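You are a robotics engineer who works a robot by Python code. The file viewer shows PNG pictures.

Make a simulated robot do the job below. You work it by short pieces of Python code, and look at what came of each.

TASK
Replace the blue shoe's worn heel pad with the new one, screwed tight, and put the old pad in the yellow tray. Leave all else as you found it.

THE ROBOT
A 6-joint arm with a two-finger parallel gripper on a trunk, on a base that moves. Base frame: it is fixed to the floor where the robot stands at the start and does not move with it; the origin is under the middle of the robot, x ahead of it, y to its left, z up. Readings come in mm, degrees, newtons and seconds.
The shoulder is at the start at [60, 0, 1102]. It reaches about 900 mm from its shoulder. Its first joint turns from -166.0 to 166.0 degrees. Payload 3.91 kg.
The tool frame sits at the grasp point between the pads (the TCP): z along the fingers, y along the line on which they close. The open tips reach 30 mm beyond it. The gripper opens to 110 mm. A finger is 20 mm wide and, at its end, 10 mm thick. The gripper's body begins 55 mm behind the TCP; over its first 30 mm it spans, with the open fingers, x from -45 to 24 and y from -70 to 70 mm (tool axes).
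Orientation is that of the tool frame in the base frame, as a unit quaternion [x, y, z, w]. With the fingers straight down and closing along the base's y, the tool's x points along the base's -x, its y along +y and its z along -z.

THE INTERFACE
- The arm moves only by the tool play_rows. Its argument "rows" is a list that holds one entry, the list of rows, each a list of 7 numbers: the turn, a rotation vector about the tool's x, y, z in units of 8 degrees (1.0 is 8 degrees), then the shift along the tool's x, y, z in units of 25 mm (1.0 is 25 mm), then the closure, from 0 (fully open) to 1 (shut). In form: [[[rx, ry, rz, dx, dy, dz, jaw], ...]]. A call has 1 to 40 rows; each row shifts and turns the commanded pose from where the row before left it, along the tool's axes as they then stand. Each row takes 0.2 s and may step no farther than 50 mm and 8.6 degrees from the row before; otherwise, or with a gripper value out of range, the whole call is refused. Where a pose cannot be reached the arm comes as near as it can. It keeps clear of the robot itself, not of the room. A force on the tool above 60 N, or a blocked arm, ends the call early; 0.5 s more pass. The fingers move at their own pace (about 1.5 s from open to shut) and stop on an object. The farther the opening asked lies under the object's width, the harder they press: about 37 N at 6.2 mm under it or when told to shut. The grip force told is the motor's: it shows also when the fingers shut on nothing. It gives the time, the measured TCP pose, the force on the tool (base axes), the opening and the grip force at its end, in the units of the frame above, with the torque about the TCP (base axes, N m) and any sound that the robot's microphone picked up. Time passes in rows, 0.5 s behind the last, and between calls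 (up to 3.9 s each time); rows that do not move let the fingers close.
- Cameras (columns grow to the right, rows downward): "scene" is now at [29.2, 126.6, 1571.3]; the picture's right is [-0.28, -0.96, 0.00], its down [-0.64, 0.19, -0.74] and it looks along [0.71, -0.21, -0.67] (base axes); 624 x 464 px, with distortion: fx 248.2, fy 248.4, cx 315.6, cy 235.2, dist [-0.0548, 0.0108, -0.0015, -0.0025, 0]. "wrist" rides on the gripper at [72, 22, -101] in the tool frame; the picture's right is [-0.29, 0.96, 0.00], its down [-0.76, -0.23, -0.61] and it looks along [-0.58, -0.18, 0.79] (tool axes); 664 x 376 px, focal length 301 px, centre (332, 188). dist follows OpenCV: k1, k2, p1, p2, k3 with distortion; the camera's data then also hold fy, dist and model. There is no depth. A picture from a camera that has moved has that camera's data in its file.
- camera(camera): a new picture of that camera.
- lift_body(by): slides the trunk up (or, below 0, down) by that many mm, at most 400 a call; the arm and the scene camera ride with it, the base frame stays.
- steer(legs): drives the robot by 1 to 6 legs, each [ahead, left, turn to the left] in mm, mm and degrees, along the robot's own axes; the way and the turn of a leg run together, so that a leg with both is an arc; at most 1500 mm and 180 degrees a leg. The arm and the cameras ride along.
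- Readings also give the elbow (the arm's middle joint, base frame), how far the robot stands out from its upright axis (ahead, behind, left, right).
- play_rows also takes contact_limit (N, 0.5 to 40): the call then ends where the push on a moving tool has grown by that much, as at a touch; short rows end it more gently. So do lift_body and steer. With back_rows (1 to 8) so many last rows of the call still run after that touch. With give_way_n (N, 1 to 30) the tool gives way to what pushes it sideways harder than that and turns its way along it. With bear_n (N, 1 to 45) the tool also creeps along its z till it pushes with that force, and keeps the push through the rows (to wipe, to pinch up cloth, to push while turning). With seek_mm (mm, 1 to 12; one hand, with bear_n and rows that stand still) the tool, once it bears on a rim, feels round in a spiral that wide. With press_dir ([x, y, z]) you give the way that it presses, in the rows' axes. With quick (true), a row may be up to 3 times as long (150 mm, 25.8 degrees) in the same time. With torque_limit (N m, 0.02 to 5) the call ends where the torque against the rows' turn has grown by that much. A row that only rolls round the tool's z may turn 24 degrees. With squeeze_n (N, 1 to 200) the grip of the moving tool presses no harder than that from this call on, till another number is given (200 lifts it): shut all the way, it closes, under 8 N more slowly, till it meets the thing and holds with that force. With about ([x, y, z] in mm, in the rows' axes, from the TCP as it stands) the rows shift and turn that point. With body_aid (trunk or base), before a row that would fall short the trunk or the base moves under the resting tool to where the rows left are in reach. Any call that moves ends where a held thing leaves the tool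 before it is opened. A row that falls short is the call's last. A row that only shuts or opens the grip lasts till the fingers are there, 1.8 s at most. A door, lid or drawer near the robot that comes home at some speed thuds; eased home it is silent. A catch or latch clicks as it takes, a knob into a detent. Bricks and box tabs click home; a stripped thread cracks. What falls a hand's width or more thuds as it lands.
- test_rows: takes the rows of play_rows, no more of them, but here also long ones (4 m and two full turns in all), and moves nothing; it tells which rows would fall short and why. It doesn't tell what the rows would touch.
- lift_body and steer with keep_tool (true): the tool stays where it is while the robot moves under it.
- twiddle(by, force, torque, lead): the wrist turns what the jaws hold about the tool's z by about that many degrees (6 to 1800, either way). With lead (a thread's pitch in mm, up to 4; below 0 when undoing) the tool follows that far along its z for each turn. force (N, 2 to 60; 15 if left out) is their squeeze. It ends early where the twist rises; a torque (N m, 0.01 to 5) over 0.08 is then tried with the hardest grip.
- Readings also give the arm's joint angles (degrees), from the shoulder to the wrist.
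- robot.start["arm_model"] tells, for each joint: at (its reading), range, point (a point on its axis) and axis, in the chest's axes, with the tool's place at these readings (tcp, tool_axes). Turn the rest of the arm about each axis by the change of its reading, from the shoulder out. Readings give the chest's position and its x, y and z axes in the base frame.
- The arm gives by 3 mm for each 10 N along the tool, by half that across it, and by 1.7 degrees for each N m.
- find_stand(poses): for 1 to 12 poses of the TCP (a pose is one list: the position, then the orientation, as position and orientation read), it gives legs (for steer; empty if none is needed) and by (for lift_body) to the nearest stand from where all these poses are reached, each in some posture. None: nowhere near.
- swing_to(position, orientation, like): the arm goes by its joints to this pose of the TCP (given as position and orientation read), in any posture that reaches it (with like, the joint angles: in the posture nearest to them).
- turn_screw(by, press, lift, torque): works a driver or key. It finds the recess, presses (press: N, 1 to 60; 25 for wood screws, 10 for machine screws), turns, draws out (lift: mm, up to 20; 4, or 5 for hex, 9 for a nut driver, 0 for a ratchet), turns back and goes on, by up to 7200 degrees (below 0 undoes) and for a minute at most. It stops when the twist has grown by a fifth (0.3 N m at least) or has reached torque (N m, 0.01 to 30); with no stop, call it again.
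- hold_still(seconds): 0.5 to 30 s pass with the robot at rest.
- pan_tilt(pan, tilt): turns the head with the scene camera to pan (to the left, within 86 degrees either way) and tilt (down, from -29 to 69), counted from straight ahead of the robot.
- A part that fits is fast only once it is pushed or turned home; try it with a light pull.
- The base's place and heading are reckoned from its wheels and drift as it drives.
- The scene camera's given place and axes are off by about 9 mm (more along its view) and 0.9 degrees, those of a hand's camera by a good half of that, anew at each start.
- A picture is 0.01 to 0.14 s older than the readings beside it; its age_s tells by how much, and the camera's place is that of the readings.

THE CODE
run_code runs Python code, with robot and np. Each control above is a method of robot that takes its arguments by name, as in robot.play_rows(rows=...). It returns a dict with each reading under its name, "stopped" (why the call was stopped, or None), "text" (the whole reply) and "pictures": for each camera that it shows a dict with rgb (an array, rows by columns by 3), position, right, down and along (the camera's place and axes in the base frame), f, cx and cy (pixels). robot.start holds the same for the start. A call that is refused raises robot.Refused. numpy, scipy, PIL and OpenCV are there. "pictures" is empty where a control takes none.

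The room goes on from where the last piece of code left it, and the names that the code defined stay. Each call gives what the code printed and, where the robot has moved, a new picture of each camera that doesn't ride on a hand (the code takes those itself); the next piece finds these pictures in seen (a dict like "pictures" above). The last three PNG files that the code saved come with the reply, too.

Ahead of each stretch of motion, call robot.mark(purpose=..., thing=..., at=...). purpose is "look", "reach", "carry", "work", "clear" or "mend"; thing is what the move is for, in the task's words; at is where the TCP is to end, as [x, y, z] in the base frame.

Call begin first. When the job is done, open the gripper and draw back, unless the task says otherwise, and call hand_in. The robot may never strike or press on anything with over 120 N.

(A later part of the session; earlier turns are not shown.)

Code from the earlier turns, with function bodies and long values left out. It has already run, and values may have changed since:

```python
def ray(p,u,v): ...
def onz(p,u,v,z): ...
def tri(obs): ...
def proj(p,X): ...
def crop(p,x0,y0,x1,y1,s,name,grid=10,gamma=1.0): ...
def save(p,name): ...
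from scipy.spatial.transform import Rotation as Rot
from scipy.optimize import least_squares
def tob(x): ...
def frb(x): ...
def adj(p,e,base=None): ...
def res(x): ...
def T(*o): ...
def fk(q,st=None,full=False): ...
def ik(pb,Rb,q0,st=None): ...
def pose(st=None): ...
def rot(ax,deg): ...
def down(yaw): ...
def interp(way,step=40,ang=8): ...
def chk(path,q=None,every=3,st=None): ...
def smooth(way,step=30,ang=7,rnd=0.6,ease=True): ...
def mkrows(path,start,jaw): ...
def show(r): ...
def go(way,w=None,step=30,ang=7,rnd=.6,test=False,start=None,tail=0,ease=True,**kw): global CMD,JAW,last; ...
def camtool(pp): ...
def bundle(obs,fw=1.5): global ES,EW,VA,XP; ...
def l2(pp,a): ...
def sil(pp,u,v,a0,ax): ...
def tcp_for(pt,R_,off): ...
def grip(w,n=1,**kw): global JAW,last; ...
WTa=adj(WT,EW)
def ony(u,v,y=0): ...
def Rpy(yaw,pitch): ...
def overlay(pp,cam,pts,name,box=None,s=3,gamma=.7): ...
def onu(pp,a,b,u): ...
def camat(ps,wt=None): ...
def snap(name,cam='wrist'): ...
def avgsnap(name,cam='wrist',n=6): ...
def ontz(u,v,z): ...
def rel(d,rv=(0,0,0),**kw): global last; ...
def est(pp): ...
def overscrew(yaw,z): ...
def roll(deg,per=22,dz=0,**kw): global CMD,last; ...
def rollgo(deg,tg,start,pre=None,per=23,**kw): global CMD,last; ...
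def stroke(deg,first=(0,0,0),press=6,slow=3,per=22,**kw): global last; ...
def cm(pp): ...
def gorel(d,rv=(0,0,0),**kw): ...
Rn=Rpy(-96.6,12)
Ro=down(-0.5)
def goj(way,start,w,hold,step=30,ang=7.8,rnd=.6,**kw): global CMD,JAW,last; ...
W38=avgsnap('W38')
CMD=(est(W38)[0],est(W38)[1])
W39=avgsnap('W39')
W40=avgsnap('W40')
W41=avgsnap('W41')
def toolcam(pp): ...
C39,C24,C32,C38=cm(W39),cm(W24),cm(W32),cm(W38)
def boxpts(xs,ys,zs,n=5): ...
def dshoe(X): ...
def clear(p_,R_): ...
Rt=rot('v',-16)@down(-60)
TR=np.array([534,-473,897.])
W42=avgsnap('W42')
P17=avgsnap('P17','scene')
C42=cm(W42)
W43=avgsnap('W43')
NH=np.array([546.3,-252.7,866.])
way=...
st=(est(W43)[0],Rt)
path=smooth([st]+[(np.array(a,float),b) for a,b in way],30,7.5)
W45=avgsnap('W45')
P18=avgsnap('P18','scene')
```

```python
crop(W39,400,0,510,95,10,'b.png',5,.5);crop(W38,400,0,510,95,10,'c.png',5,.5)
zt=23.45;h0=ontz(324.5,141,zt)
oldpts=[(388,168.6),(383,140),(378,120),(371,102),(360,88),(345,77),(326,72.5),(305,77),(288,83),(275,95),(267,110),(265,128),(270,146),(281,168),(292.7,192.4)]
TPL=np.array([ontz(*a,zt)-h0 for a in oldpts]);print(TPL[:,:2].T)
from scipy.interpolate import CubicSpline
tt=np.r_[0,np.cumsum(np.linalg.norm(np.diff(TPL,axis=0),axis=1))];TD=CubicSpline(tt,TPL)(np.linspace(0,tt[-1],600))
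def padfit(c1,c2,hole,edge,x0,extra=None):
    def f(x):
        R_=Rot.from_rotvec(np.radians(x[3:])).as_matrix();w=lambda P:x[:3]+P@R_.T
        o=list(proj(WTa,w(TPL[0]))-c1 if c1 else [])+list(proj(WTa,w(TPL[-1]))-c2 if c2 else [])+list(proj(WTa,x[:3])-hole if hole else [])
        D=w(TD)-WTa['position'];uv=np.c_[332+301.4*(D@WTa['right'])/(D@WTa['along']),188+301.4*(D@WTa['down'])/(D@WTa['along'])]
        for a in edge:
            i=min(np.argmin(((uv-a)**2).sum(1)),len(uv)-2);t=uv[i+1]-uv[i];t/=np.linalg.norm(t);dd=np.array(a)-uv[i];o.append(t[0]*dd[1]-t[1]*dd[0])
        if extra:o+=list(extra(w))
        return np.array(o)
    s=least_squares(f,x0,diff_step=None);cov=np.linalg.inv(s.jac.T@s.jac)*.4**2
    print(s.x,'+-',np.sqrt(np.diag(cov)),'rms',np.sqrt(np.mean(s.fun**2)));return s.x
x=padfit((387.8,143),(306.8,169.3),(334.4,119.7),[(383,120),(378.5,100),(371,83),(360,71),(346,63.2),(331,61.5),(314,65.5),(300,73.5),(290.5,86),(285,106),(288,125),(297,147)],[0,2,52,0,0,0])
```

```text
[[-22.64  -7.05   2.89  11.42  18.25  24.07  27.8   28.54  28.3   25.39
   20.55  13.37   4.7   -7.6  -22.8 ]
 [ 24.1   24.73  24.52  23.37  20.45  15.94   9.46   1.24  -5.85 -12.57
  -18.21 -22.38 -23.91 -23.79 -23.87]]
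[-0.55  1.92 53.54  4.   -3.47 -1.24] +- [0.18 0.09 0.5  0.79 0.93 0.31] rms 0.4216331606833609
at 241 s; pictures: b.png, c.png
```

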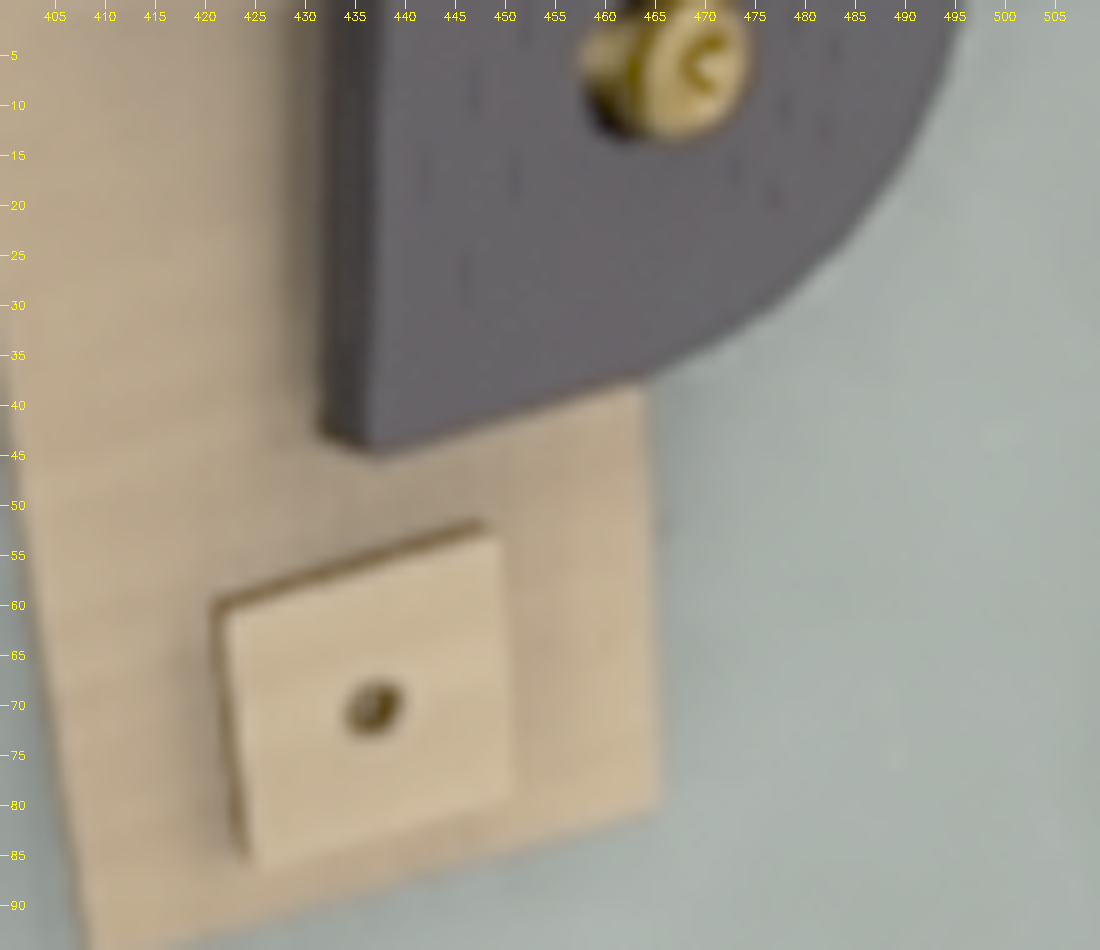

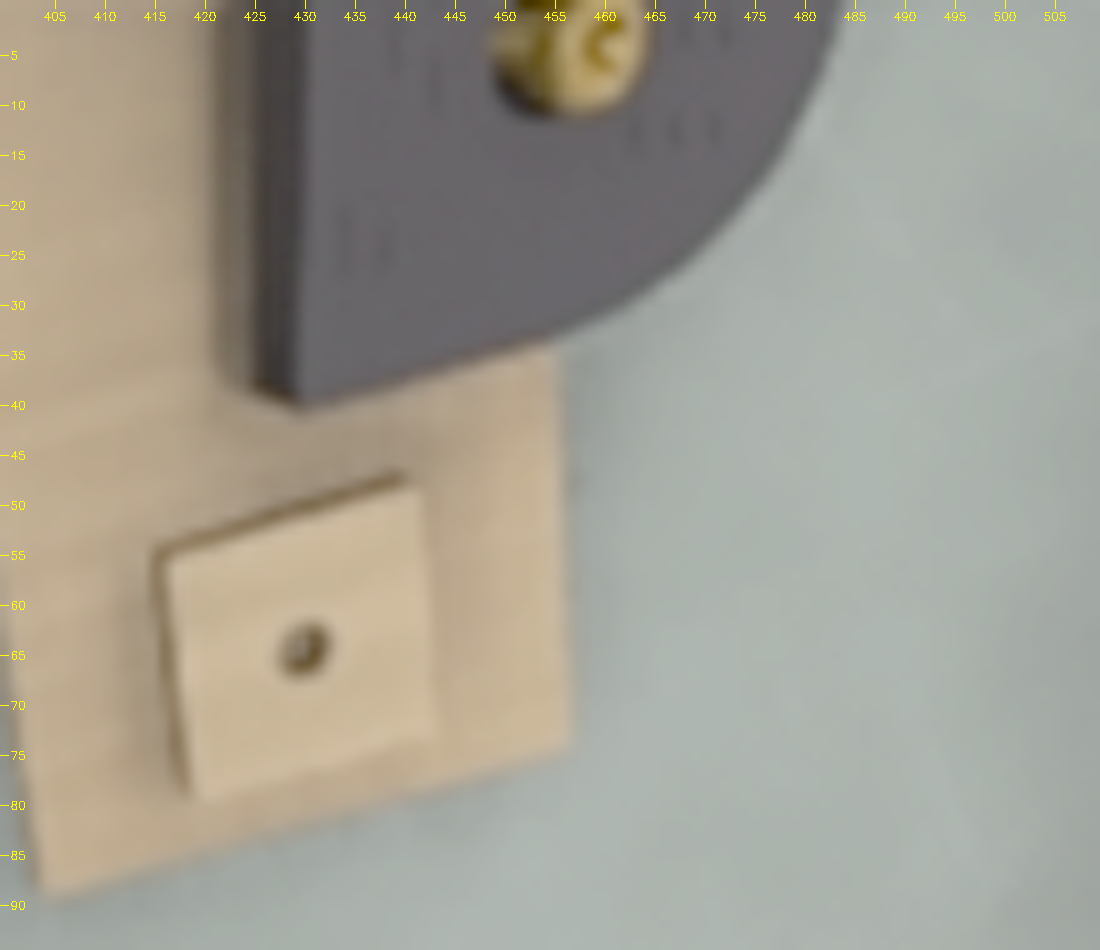

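```python
C45=cm(W45);e45=est(W45)
def rel_tri(a39,a38,a45):
    return T((C39,*a39),(C38,*a38),(C45,*a45))
hd=rel_tri((469.5,5.7),(459.7,3.5),(334.4,119));cc=rel_tri((436.3,45.6),(429.2,40.8),(387.8,143));bh=rel_tri((436.8,70.4),(430,64.4),(426,116.5));rim=rel_tri((463.3,6.8),(454.3,5),(334.4,120.5))
print(hd,cc,bh,rim)
Rp=e45[1]@Rot.from_rotvec(np.radians(x[3:])).as_matrix();pp_=e45[0]+e45[1]@x[:3]
print('pad',pp_,Rp[:,2]*57.3)
for n,q in [('head',hd),('corner',cc),('rim',rim)]:print(n,Rp.T@(q[0]-pp_))
crop(W45,315,100,355,140,20,'a.png',5,.6)
crop(W41,435,0,485,30,20,'b.png',5,.6)
crop(W40,440,0,490,30,20,'c.png',5,.6)
```

```text
(array([ 548.88, -248.9 ,  868.56]), [0.4, 0.5, 0.88]) (array([ 570.09, -276.58,  869.02]), [0.44, 0.65, 1.02]) (array([ 594.2 , -275.89,  859.45]), [0.5, 0.52, 0.97]) (array([ 548.66, -252.29,  865.54]), [0.68, 1.07, 1.76])
pad [ 547.04 -251.12  865.74] [ -5.75 -14.69 -55.09]
head [ 1.53  1.38 -3.46]
corner [-23.43  25.3    1.07]
rim [-0.94  1.75  0.34]
at 241 s; pictures: a.png, b.png, c.png
```

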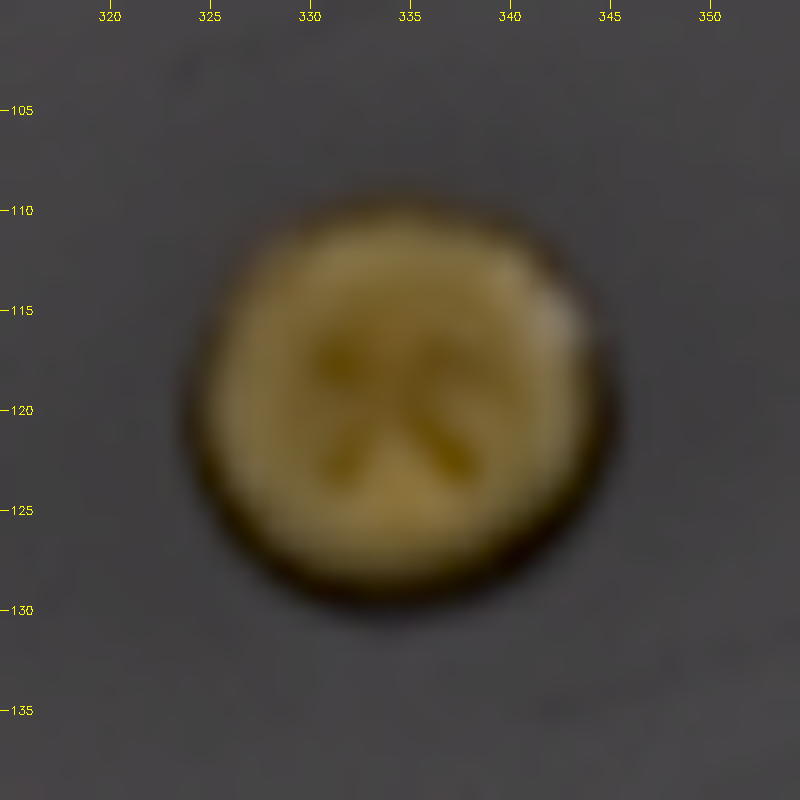

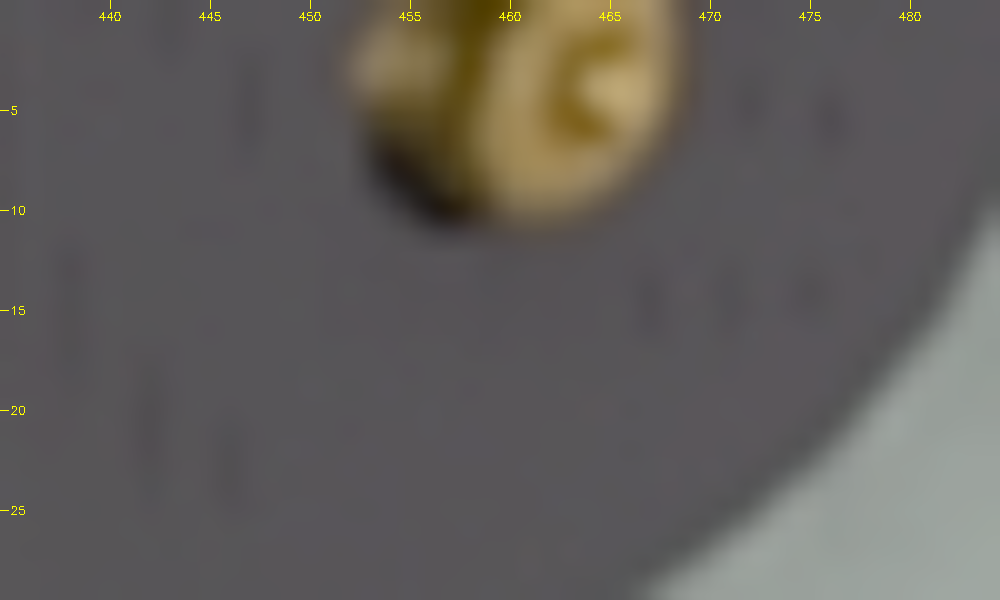

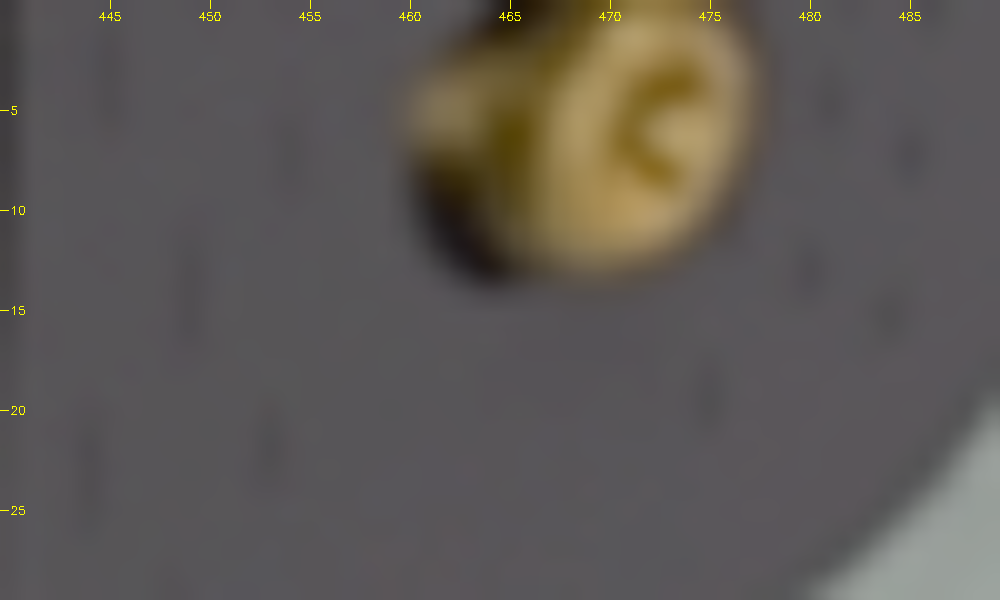

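```python
CMD=e45
Rr=Rot.from_rotvec(np.radians([4,-3,-1.2])).as_matrix();Rq=e45[1]@Rr
tg=pp_-Rq@[1.5,0,24]
go([(tg-Rq[:,2]*14,Rq),(tg,Rq)],start=e45,w=57.6,step=4,ang=2,contact_limit=3)
W46=avgsnap('W46');print(est(W46)[0]);crop(W46,230,50,430,210,6,'a.png',10,.5)
```

```text
t 242.9 p [ 550.65 -247.06  891.1 ] z [ -5.4 -14.4 -55.2] yaw -96.5 F [0.27 0.1  0.6 ] T [ 0.02  0.01 -0.02] w 57.7 g 0.1 q [1.8, 22.7, 0.0, 107.6, -17.6, 56.1, 105.3] stop stopped in row 9: the force on the tool changed by as much as was asked; the commanded pose now lies on the row's line, as far along as the tool got
{"joints allow a turn about the tool's z of": [60.0, -270.0], 'stopped in row 9': "the force on the tool changed by as much as was asked; the commanded pose now lies on the row's line, as far along as the tool got"}
  err [ 1.35 -0.46  1.85] [-0.22 -0.43 -0.37]
[ 550.59 -246.98  891.7 ]
at 243 s; pictures: scene, W46.png, a.png
```

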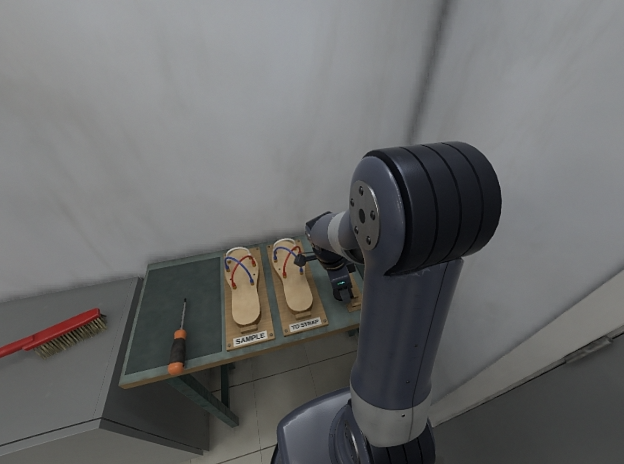

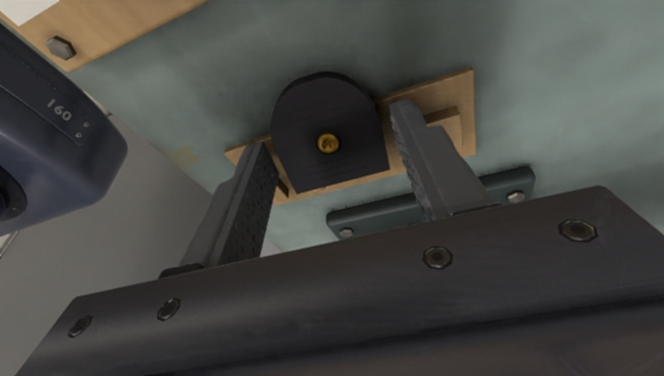

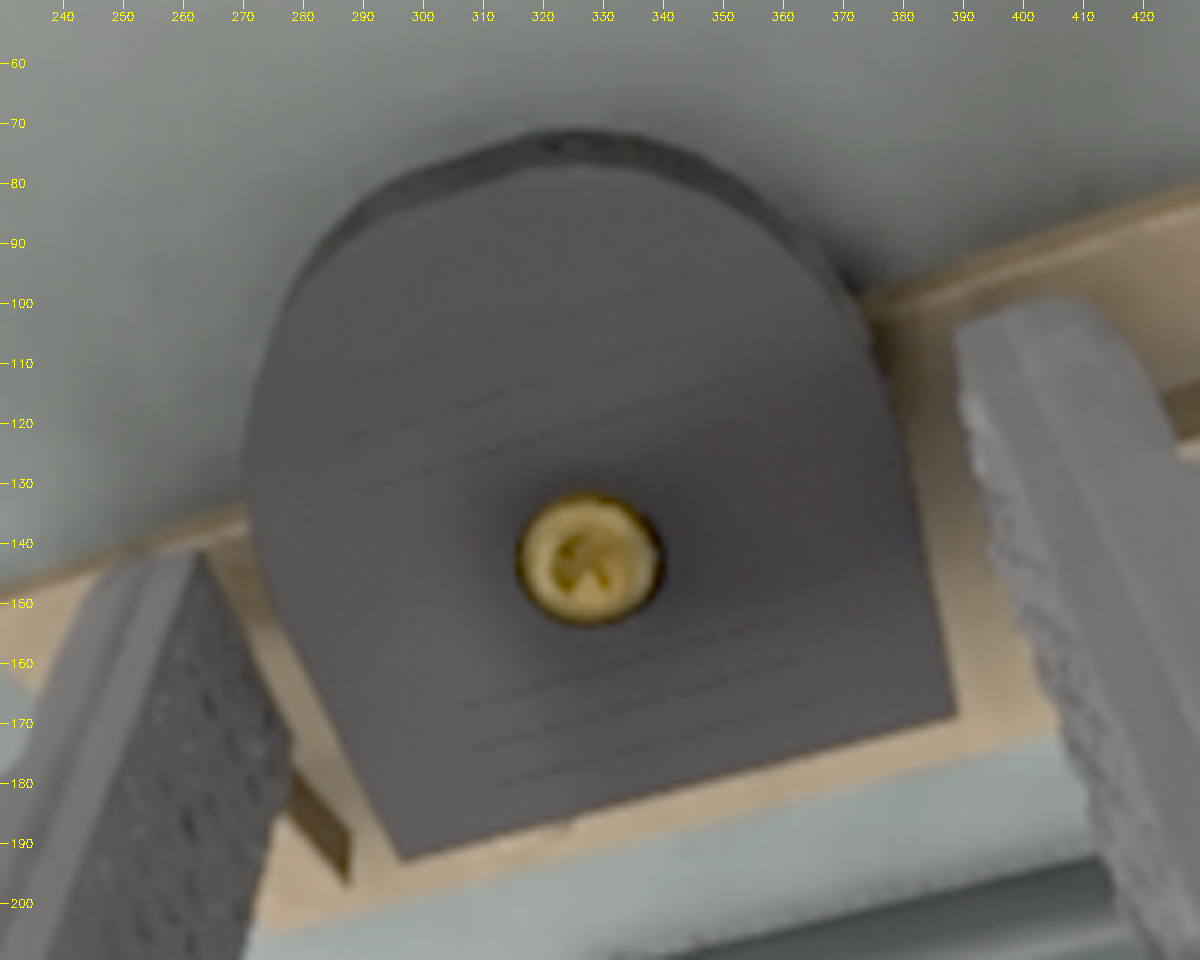

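```python
x=padfit((389.5,168.7),(296.3,193.5),(327.9,142.7),[(385.5,148),(380.5,123),(373,103),(360,89),(344,79.5),(326,77),(306,81.5),(290,87.5),(277,101),(269.7,125),(273.5,146),(284,168)],[1,0,26,0,0,0])
CMD=est(W46)
p0,R0=CMD
path=[(p0+R0@[0.5,x[1],-.5],R0),(p0+R0@[1,x[1],-.5],R0),(p0+R0@[1,x[1],1],R0),(p0+R0@[1,x[1],2],R0),(p0+R0@[1,x[1],3],R0)]
JAW=1-53/110
last=robot.play_rows(rows=[mkrows(path,CMD,JAW)],contact_limit=3);show(last)
W47=avgsnap('W47');print(R0.T@(est(W47)[0]-p0));crop(W47,230,50,430,210,6,'a.png',10,.5)
```

```text
[ 2.29 -0.6  25.65  0.84  0.44 -0.17] +- [0.15 0.08 0.35 0.5  0.56 0.26] rms 0.36635925198812813
t 244.8 p [ 548.52 -246.18  891.  ] z [ -5.2 -14.3 -55.2] yaw -96.2 F [-0.4  -0.15  0.9 ] T [-0.01 -0.06 -0.03] w 52.8 g 0.0 q [1.6, 22.6, 0.0, 107.8, -17.7, 55.9, 105.5] stop stopped in row 5: the force on the tool changed by as much as was asked; the commanded pose now lies on the row's line, as far along as the tool got
{"joints allow a turn about the tool's z of": [60.0, -270.0], 'stopped in row 5': "the force on the tool changed by as much as was asked; the commanded pose now lies on the row's line, as far along as the tool got"}
[ 0.64 -1.13  0.28]
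at 245 s; pictures: scene, W47.png, a.png
```

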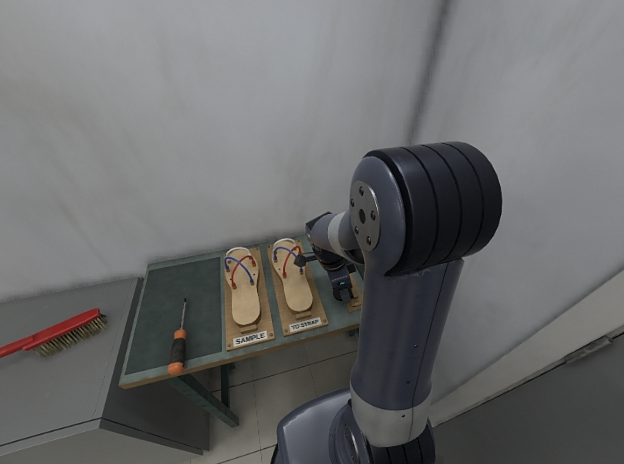

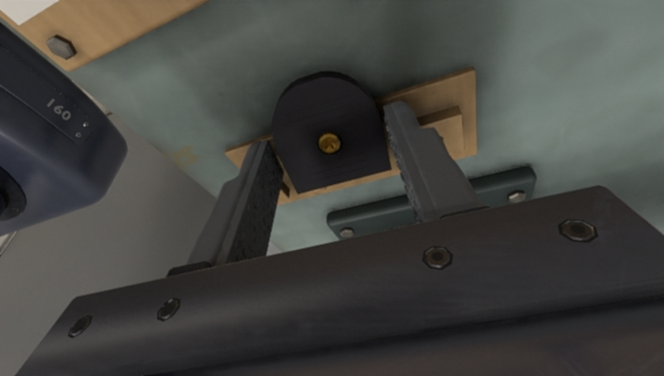

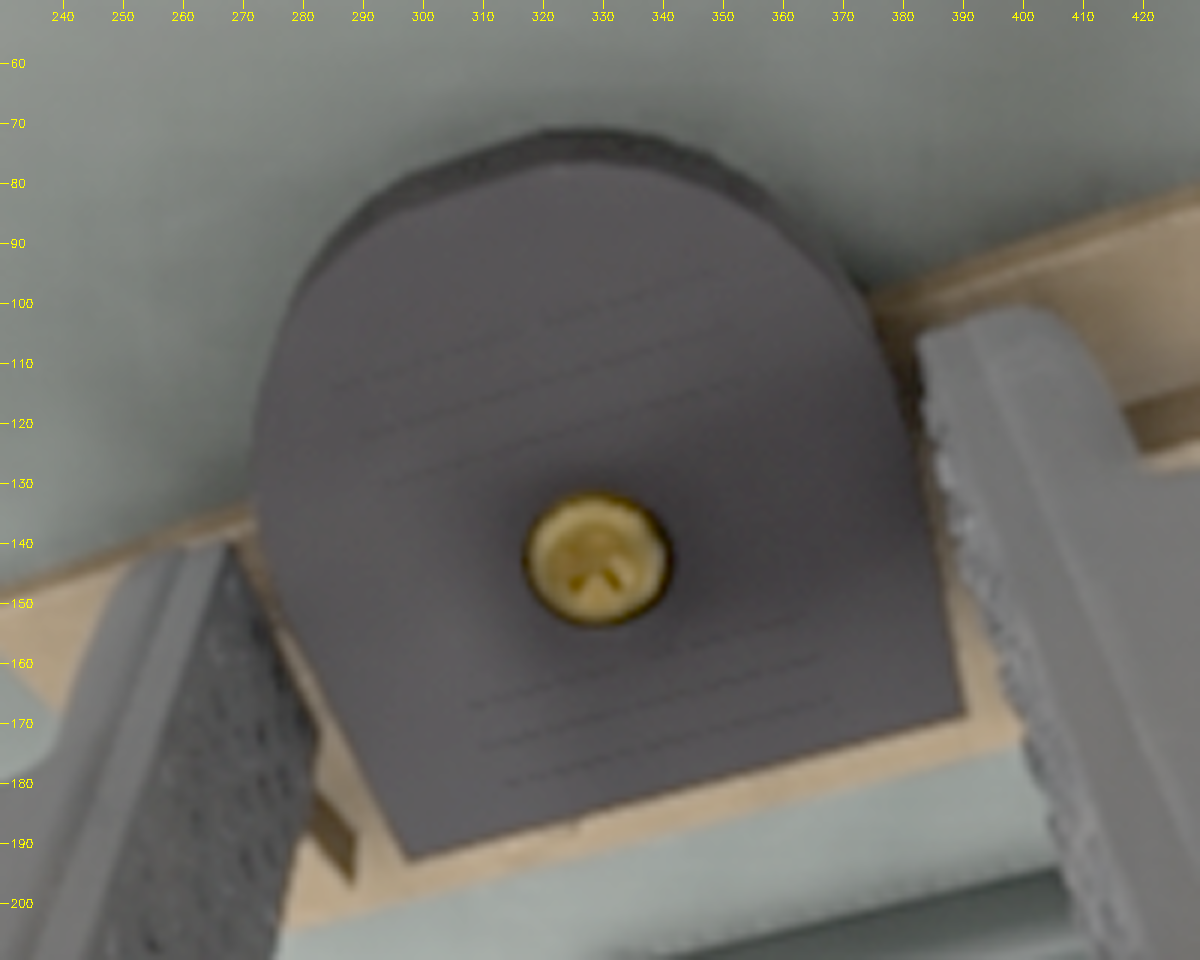

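```python
grip(0)
W48=avgsnap('W48');crop(W48,230,50,430,210,6,'a.png',10,.5)
robot.mark(purpose='carry',thing='new heel pad',at=frb([550,-365,1048]).tolist())
CMD=est(W48)
gorel([0,0,-15],step=6)
W49=avgsnap('W49');crop(W49,230,50,430,210,6,'b.png',10,.5)
```

```text
t 245.7 p [ 548.16 -246.02  891.  ] z [ -5.7 -14.2 -55.2] yaw -96.4 F [0.04 0.31 1.5 ] T [-0.03 -0.01 -0.02] w 48.8 g 37.2 q [1.6, 22.8, 0.0, 107.6, -17.5, 56.4, 105.3] stop None
{'mean force': [-0.25, 0.43, 1.12], "joints allow a turn about the tool's z of": [60.0, -270.0]}
t 246.9 p [ 552.14 -243.12  906.7 ] z [ -5.7 -14.3 -55.2] yaw -96.5 F [0.11 0.72 0.3 ] T [ 0.    0.   -0.01] w 48.8 g 36.6 q [1.0, 21.3, 0.0, 106.2, -16.9, 59.3, 104.8] stop None
{"joints allow a turn about the tool's z of": [60.0, -270.0]}
  err [ 1.81 -1.18  1.18] [-0.1  -0.01 -0.1 ]
at 247 s; pictures: scene, a.png, W49.png, b.png
```

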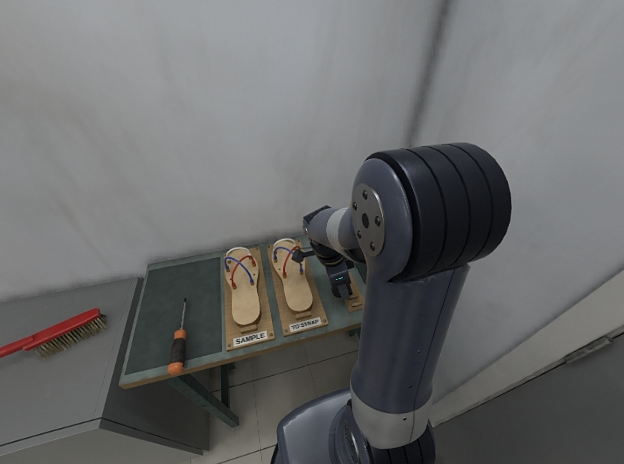

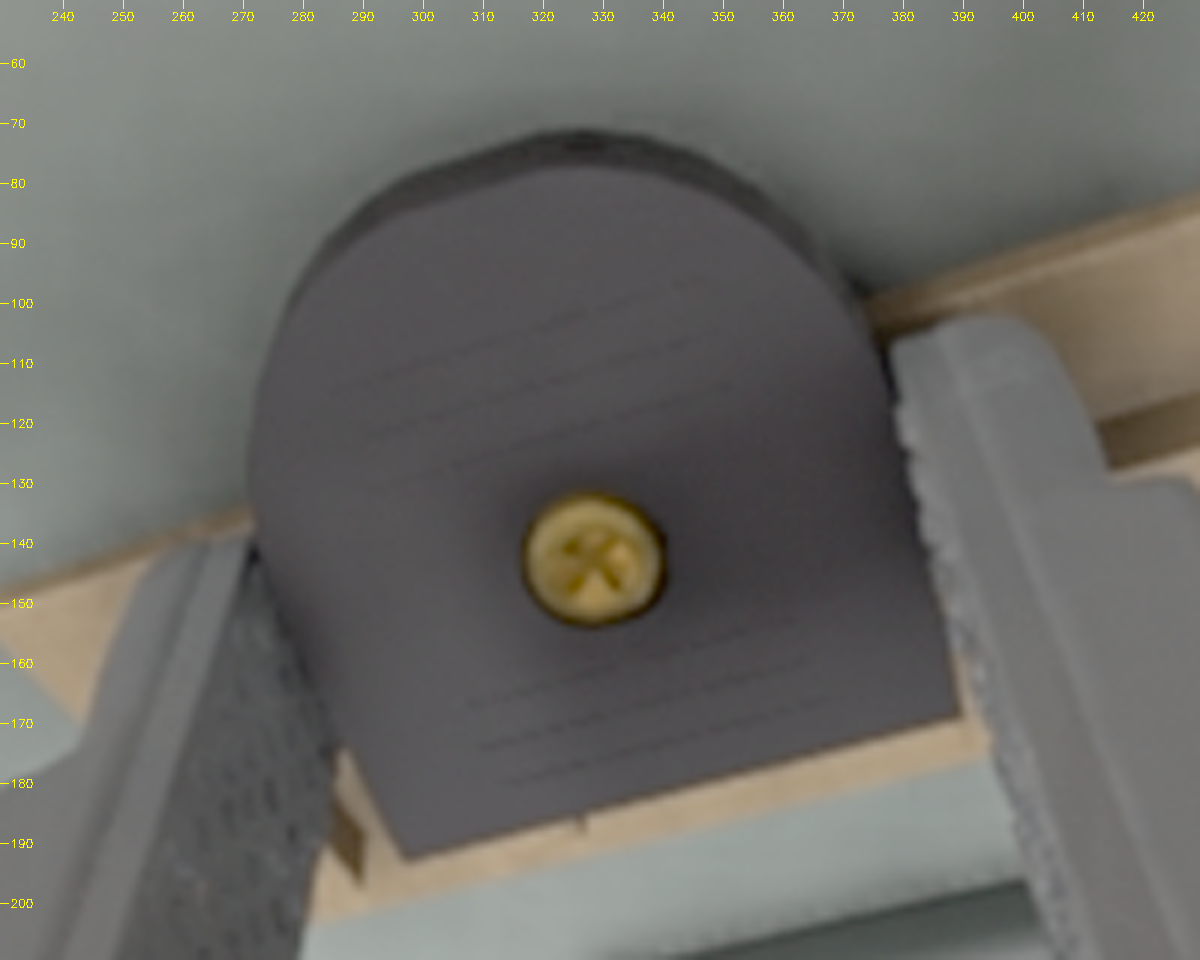

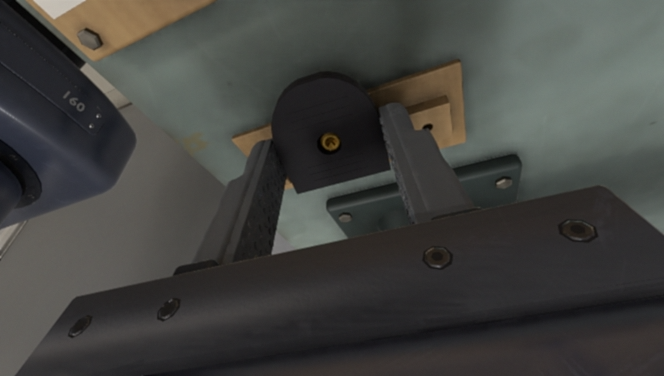

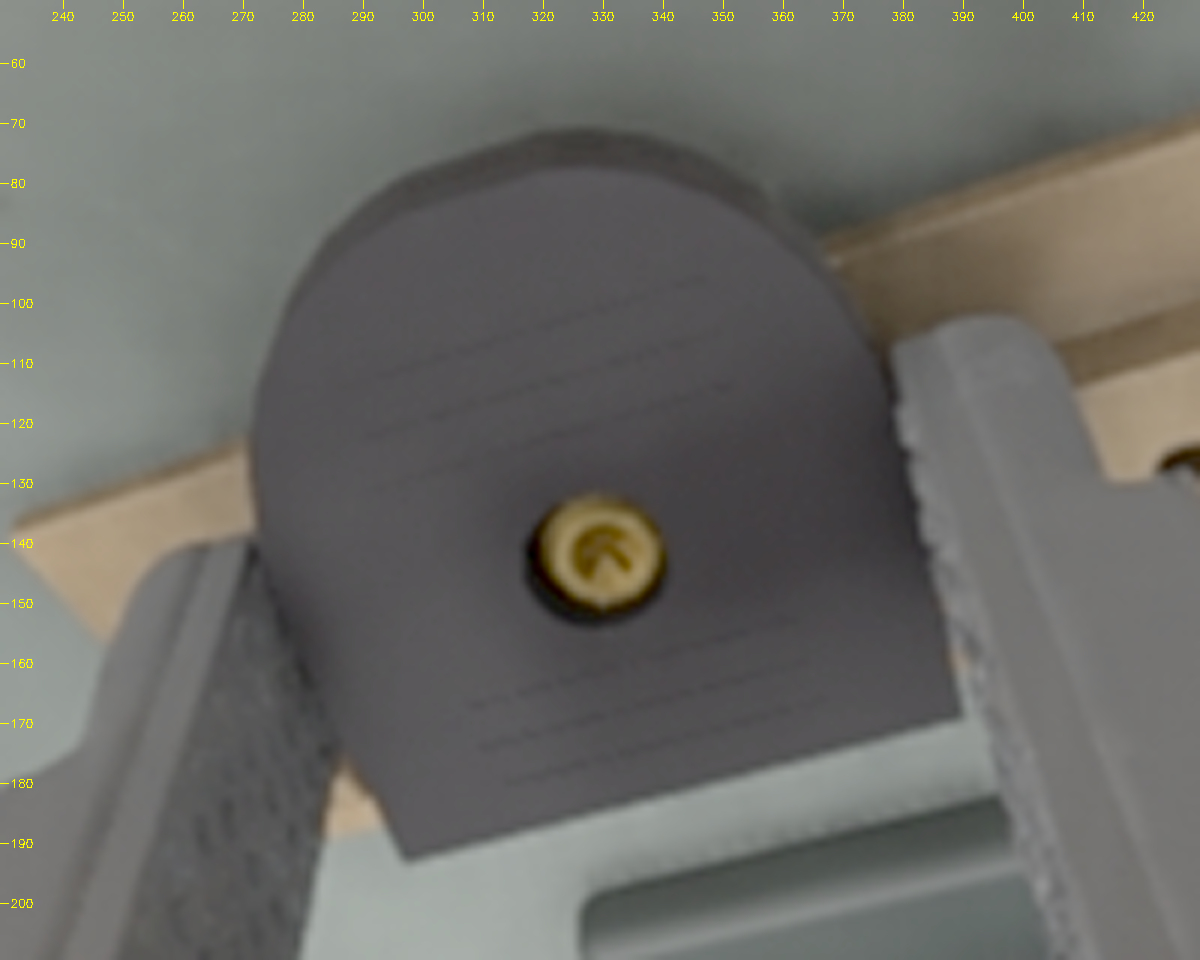

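```python
st=est(W49)
way=[([556,-228,990],Rpy(-90,10)),([552,-240,1060],Rpy(-60,4)),([551,-300,1088],down(-22)),([550.8,-364.8,1084],Ro),([550.8,-364.8,1063],Ro)]
path=smooth([st]+[(np.array(a,float),b) for a,b in way],24,7)
print(np.array([clear(*x) for x in path]).round().T[0])
go(way,start=st,step=24,ang=7)
W50=avgsnap('W50');crop(W50,230,20,430,200,6,'b.png',10,.7);print(est(W50)[0],est(W41)[0])
P19=avgsnap('P19','scene');crop(P19,365,215,415,265,16,'c.png',5,0.7)
```

```text
[61. 64. 68. 74. 78. 75. 71. 66. 60. 51. 41. 34. 31. 32. 32. 31. 28. 17.
  8.]
t 251.1 p [ 549.51 -365.17 1062.7 ] z [ -0.2  -0.1 -57.3] yaw -0.8 F [ 0.22  0.01 -0.6 ] T [-0.01 -0.02  0.01] w 48.8 g 36.9 q [28.6, 12.0, 0.0, 85.8, -0.1, 82.2, -27.4] stop None
{"joints allow a turn about the tool's z of": [200.0, -140.0]}
  err [-1.29 -0.37 -0.3 ] [-0.06  0.25 -0.29]
[ 550.   -365.11 1063.84] [ 551.18 -365.38 1066.97]
at 251 s; pictures: scene, b.png, P19.png, c.png
```

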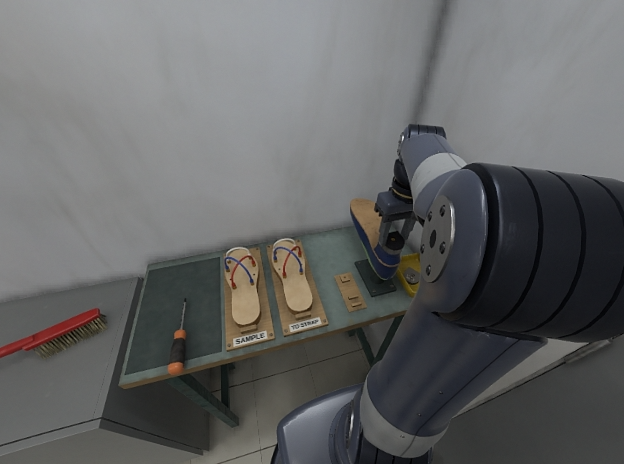

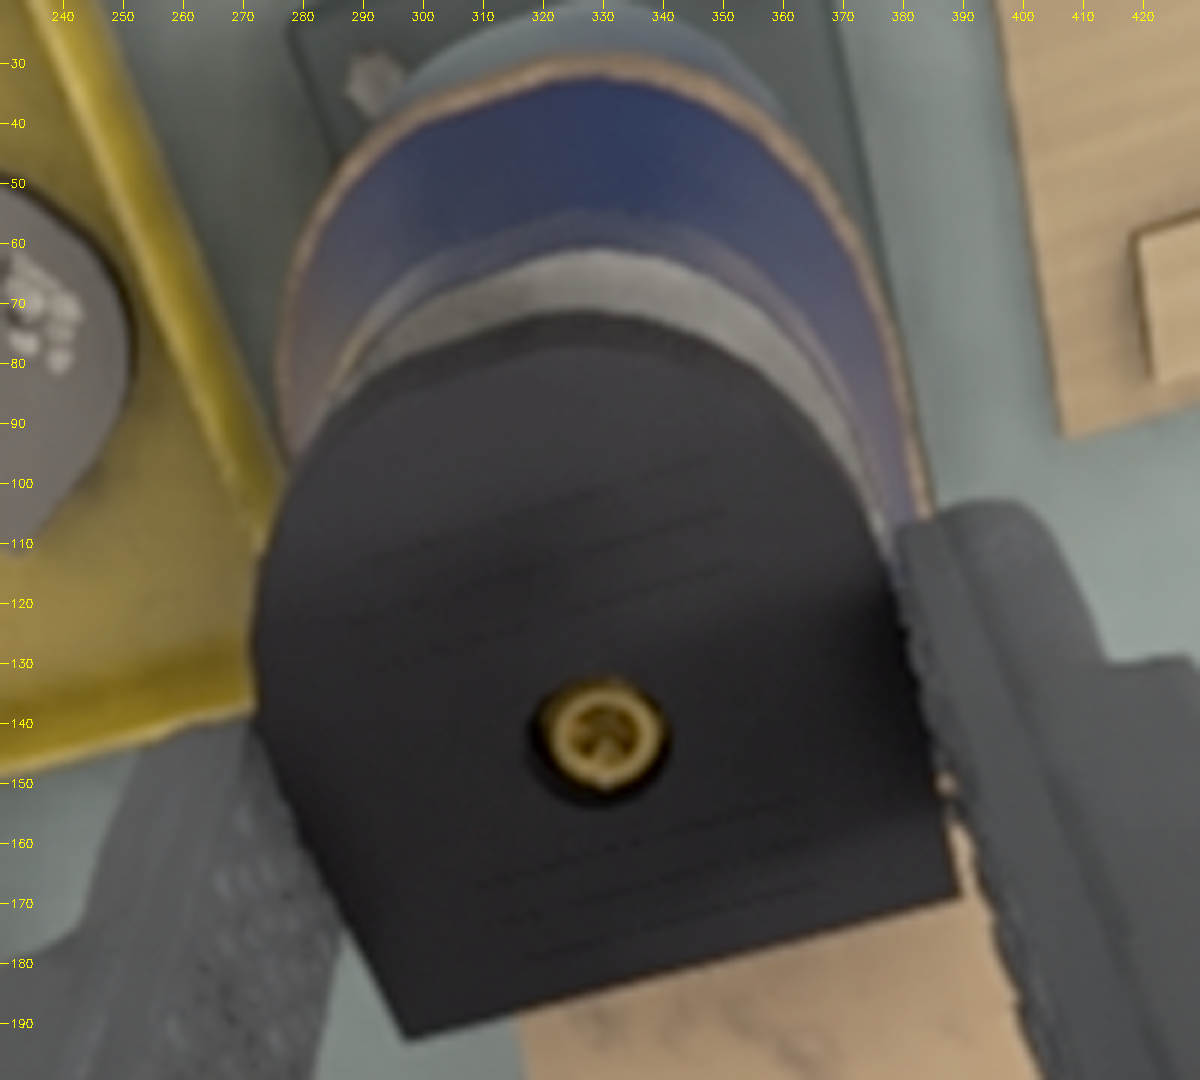

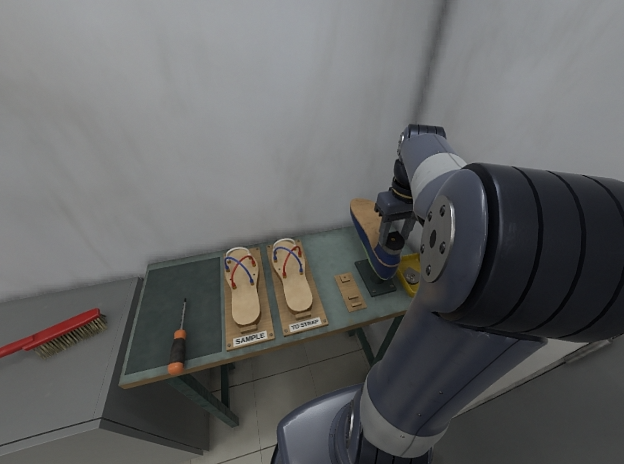

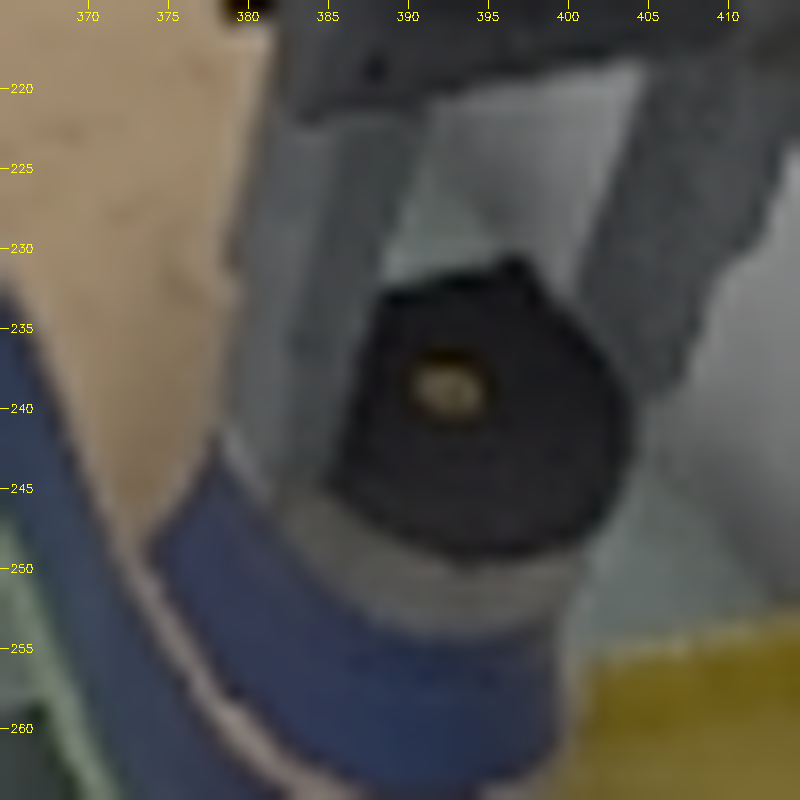

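```python
from scipy.ndimage import map_coordinates
def projn(P):
    D=P-WTa['position'];return np.c_[332+301.4*(D@WTa['right'])/(D@WTa['along']),188+301.4*(D@WTa['down'])/(D@WTa['along'])]
def edgefit(pp,x0,z,sign,xmin=11,rng=2.5):
    g=np.asarray(pp['rgb'],float)[...,:2].mean(2);x=np.array(x0,float)
    idx=[i for i in range(5,595,6) if TD[i,0]>xmin]
    for it in range(4):
        P=TD+[*x,z];uv=projn(P);A=[];b=[]
        J=[projn(P+[1,0,0])-uv,projn(P+[0,1,0])-uv];c=projn(np.array([[*x,z]]))[0]
        for i in idx:
            t=uv[i+2]-uv[i-2];n=np.array([t[1],-t[0]]);n/=np.linalg.norm(n)
            if n@(uv[i]-c)<0:n=-n
            s_=np.arange(-rng,rng+.01,.1);f=lambda s_:map_coordinates(g,[uv[i,1]+s_*n[1],uv[i,0]+s_*n[0]],order=1)
            d=sign*(f(s_+.7)-f(s_-.7));k=np.argmax(d)
            if 0<k<len(s_)-1 and d[k]>4:A.append([J[0][i]@n,J[1][i]@n]);b.append(s_[k])
        dx=np.linalg.lstsq(np.array(A),np.array(b),rcond=None)[0];x+=dx
    return x,len(b),round(float(np.std(np.array(A)@dx-b)),2)
print('old seated bottom',edgefit(W40,[4.7,0],33,0+1),'old held bottom',edgefit(W41,[4.7,0],33,1),'plate',edgefit(W41,[4.5,0.5],55,-1))
print('new bottom',edgefit(W50,[2.3,0],35.7,1),'plate',edgefit(W50,[2.3,0],51.6,-1))
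x=padfit((390,168.7),(297,193.5),(329,143),[(380.5,123),(373,103),(360,89),(344,79.7),(326,77.2),(306,81.8),(290,88.3),(278,102),(271,125),(274,146),(284.7,168)],[1,0,26,0,0,0])
print(Rot.from_matrix(est(W50)[1].T@est(W40)[1]).as_rotvec(degrees=True))
x=padfit((390.5,169),(294.7,192.7),(326.8,141.4),[(371,99.5),(360,86.5),(345,76.7),(326,72.6),(305,78),(288,84.5),(276,96),(269,110),(267,128),(272,146),(283,168)],[4,0,23,0,0,0])
```

```text
old seated bottom (array([ 4.99, -0.51]), 17, 0.78) old held bottom (array([ 4.4 , -1.24]), 47, 0.67) plate (array([5.01, 0.37]), 40, 1.35)
new bottom (array([ 1.56, -1.14]), 48, 0.57) plate (array([ 1.45, -1.03]), 37, 1.03)
[ 1.84 -0.41 26.19  0.89 -0.03 -0.34] +- [0.16 0.08 0.38 0.52 0.58 0.26] rms 0.3829591652327638
[ 0.2  -0.22 -0.06]
[ 4.42 -0.48 23.13 -0.94 -0.22 -0.52] +- [0.16 0.1  0.39 0.48 0.6  0.26] rms 0.16940067833874528
at 251 s; pictures: none, as the robot has not moved
```

```python
CMD=est(W50)
go([(CMD[0]+[0,0,-18],down(-0.6))],start=CMD,step=2,contact_limit=5)
W51=avgsnap('W51');crop(W51,230,20,430,200,6,'b.png',10,.7);print(est(W51)[0])
P20=avgsnap('P20','scene');crop(P20,365,215,415,265,16,'c.png',5,0.7)
```

```text
t 253.6 p [ 548.48 -365.24 1049.3 ] z [  0.4   0.  -57.3] yaw -0.3 F [-1.25 -0.08  0.5 ] T [-0.01  0.    0.03] w 48.8 g 36.8 q [28.7, 12.4, 0.0, 88.0, 0.2, 79.3, -27.9] stop stopped in row 10: the force on the tool changed by as much as was asked; the commanded pose now lies on the row's line, as far along as the tool got
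{"joints allow a turn about the tool's z of": [200.0, -140.0], 'stopped in row 10': "the force on the tool changed by as much as was asked; the commanded pose now lies on the row's line, as far along as the tool got"}
  err [-1.52 -0.14  3.46] [ 0.04 -0.36  0.29]
[ 550.01 -365.21 1049.17]
at 254 s; pictures: scene, b.png, P20.png, c.png
```

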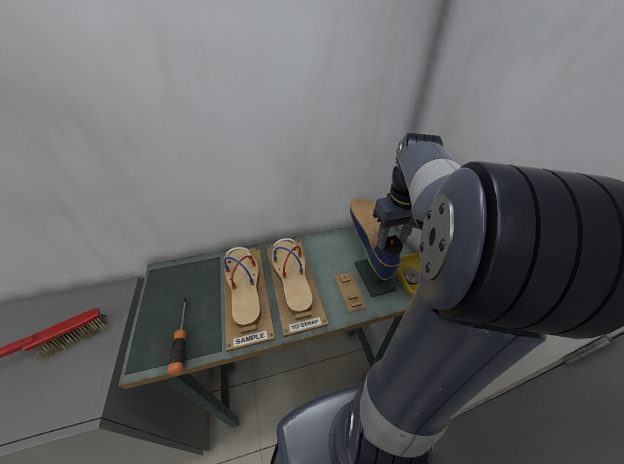

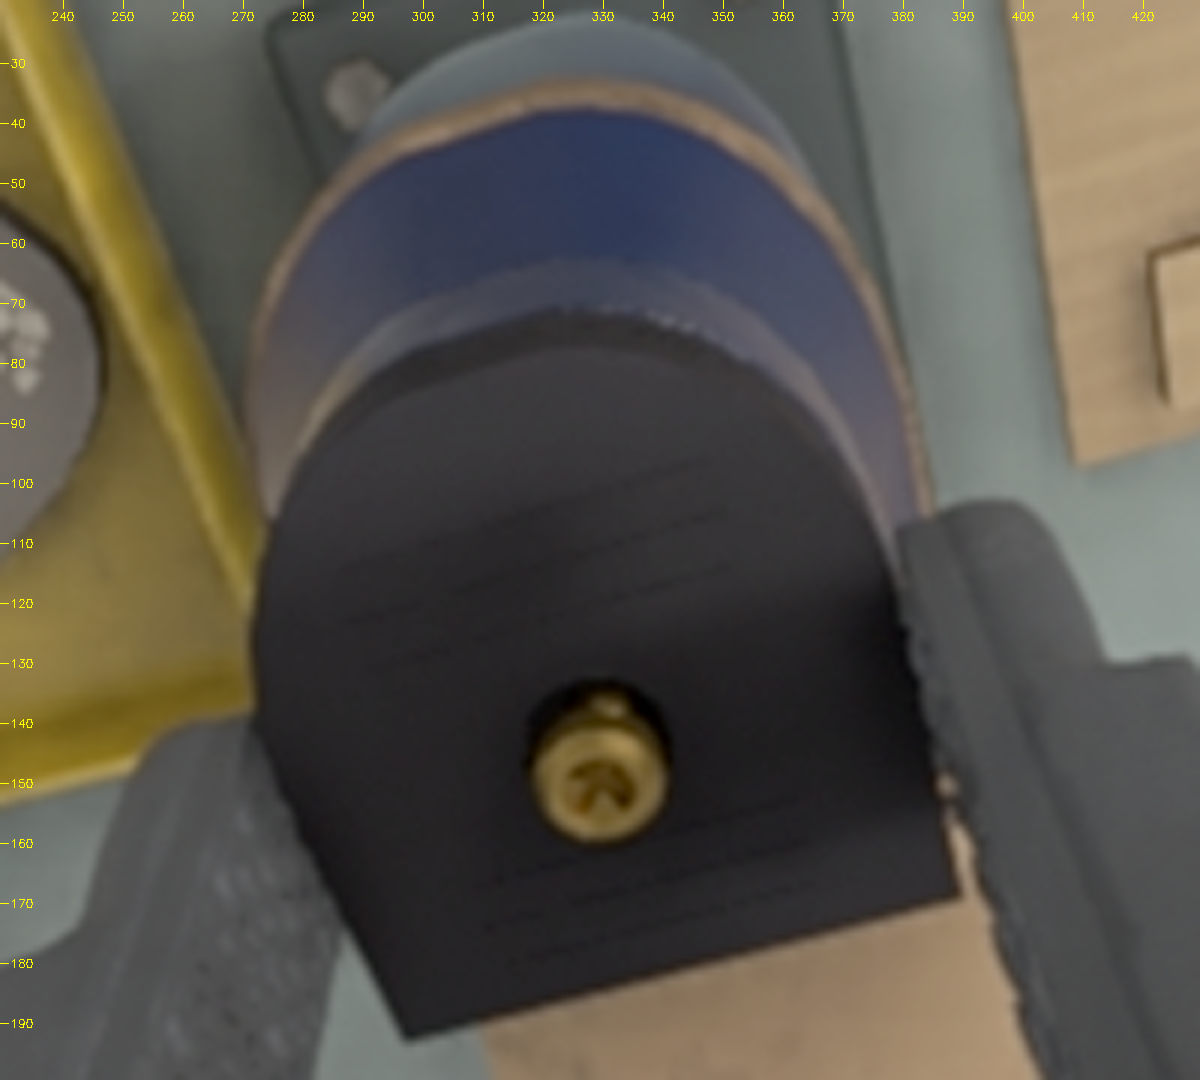

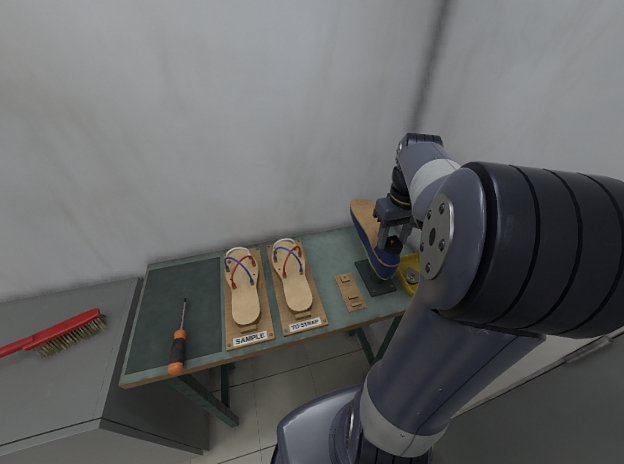

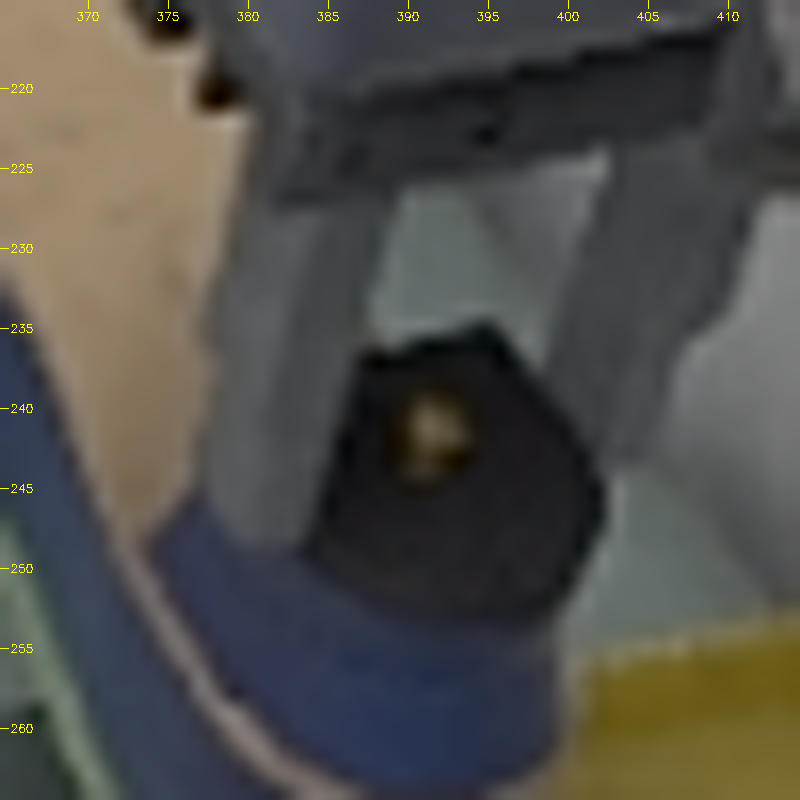

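```python
robot.mark(purpose='work',thing='new heel pad: press home',at=frb([550,-365,1048]).tolist())
last=robot.play_rows(rows=[[[0,0,0,0,0,0,JAW]]*4],bear_n=10);show(last)
W52=avgsnap('W52');e52=est(W52);print(e52[0])
robot.mark(purpose='reach',thing="heel pad's screw",at=frb([548.5,-365,1055]).tolist())
CMD=(e52[0]+[0,0,-3],down(-0.4))
path=[(CMD[0]+[0,0,2.5],CMD[1]),(CMD[0]+[0,0,3],CMD[1]),(CMD[0]+[0,0,3],CMD[1]),(CMD[0]+[-.7,0,6],CMD[1]),(CMD[0]+[-1.7,-0.2,10],CMD[1])]
js=[1,1,1-56/110,1-56/110,1-56/110]
last=robot.play_rows(rows=[mkrows(path,CMD,js)]);JAW=js[-1];CMD=path[-1];show(last)
W53=avgsnap('W53');crop(W53,230,20,430,200,6,'b.png',10,.6);print(est(W53)[0])
crop(W53,305,115,355,170,16,'a.png',5,.55)
```

```text
t 254.6 p [ 548.12 -365.08 1049.1 ] z [  0.4   0.1 -57.3] yaw -0.2 F [ 2.76 -0.94  9.9 ] T [ 0.19  0.07 -0.01] w 48.8 g 37.1 q [28.8, 12.4, 0.0, 88.1, 0.4, 79.3, -28.0] stop None
{'mean force': [1.71, -0.76, 8.21], "joints allow a turn about the tool's z of": [200.0, -140.0]}
[ 549.27 -364.57 1048.95]
t 256.1 p [ 547.93 -364.77 1054.8 ] z [  0.4   0.  -57.3] yaw -0.3 F [ 0.13  0.27 -0.1 ] T [-0.02  0.01 -0.01] w 55.7 g 0.1 q [28.8, 11.9, 0.0, 87.6, 0.2, 80.3, -28.0] stop None
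{"joints allow a turn about the tool's z of": [200.0, -140.0]}
[ 548.14 -364.44 1054.83]
at 256 s; pictures: scene, W53.png, b.png, a.png
```

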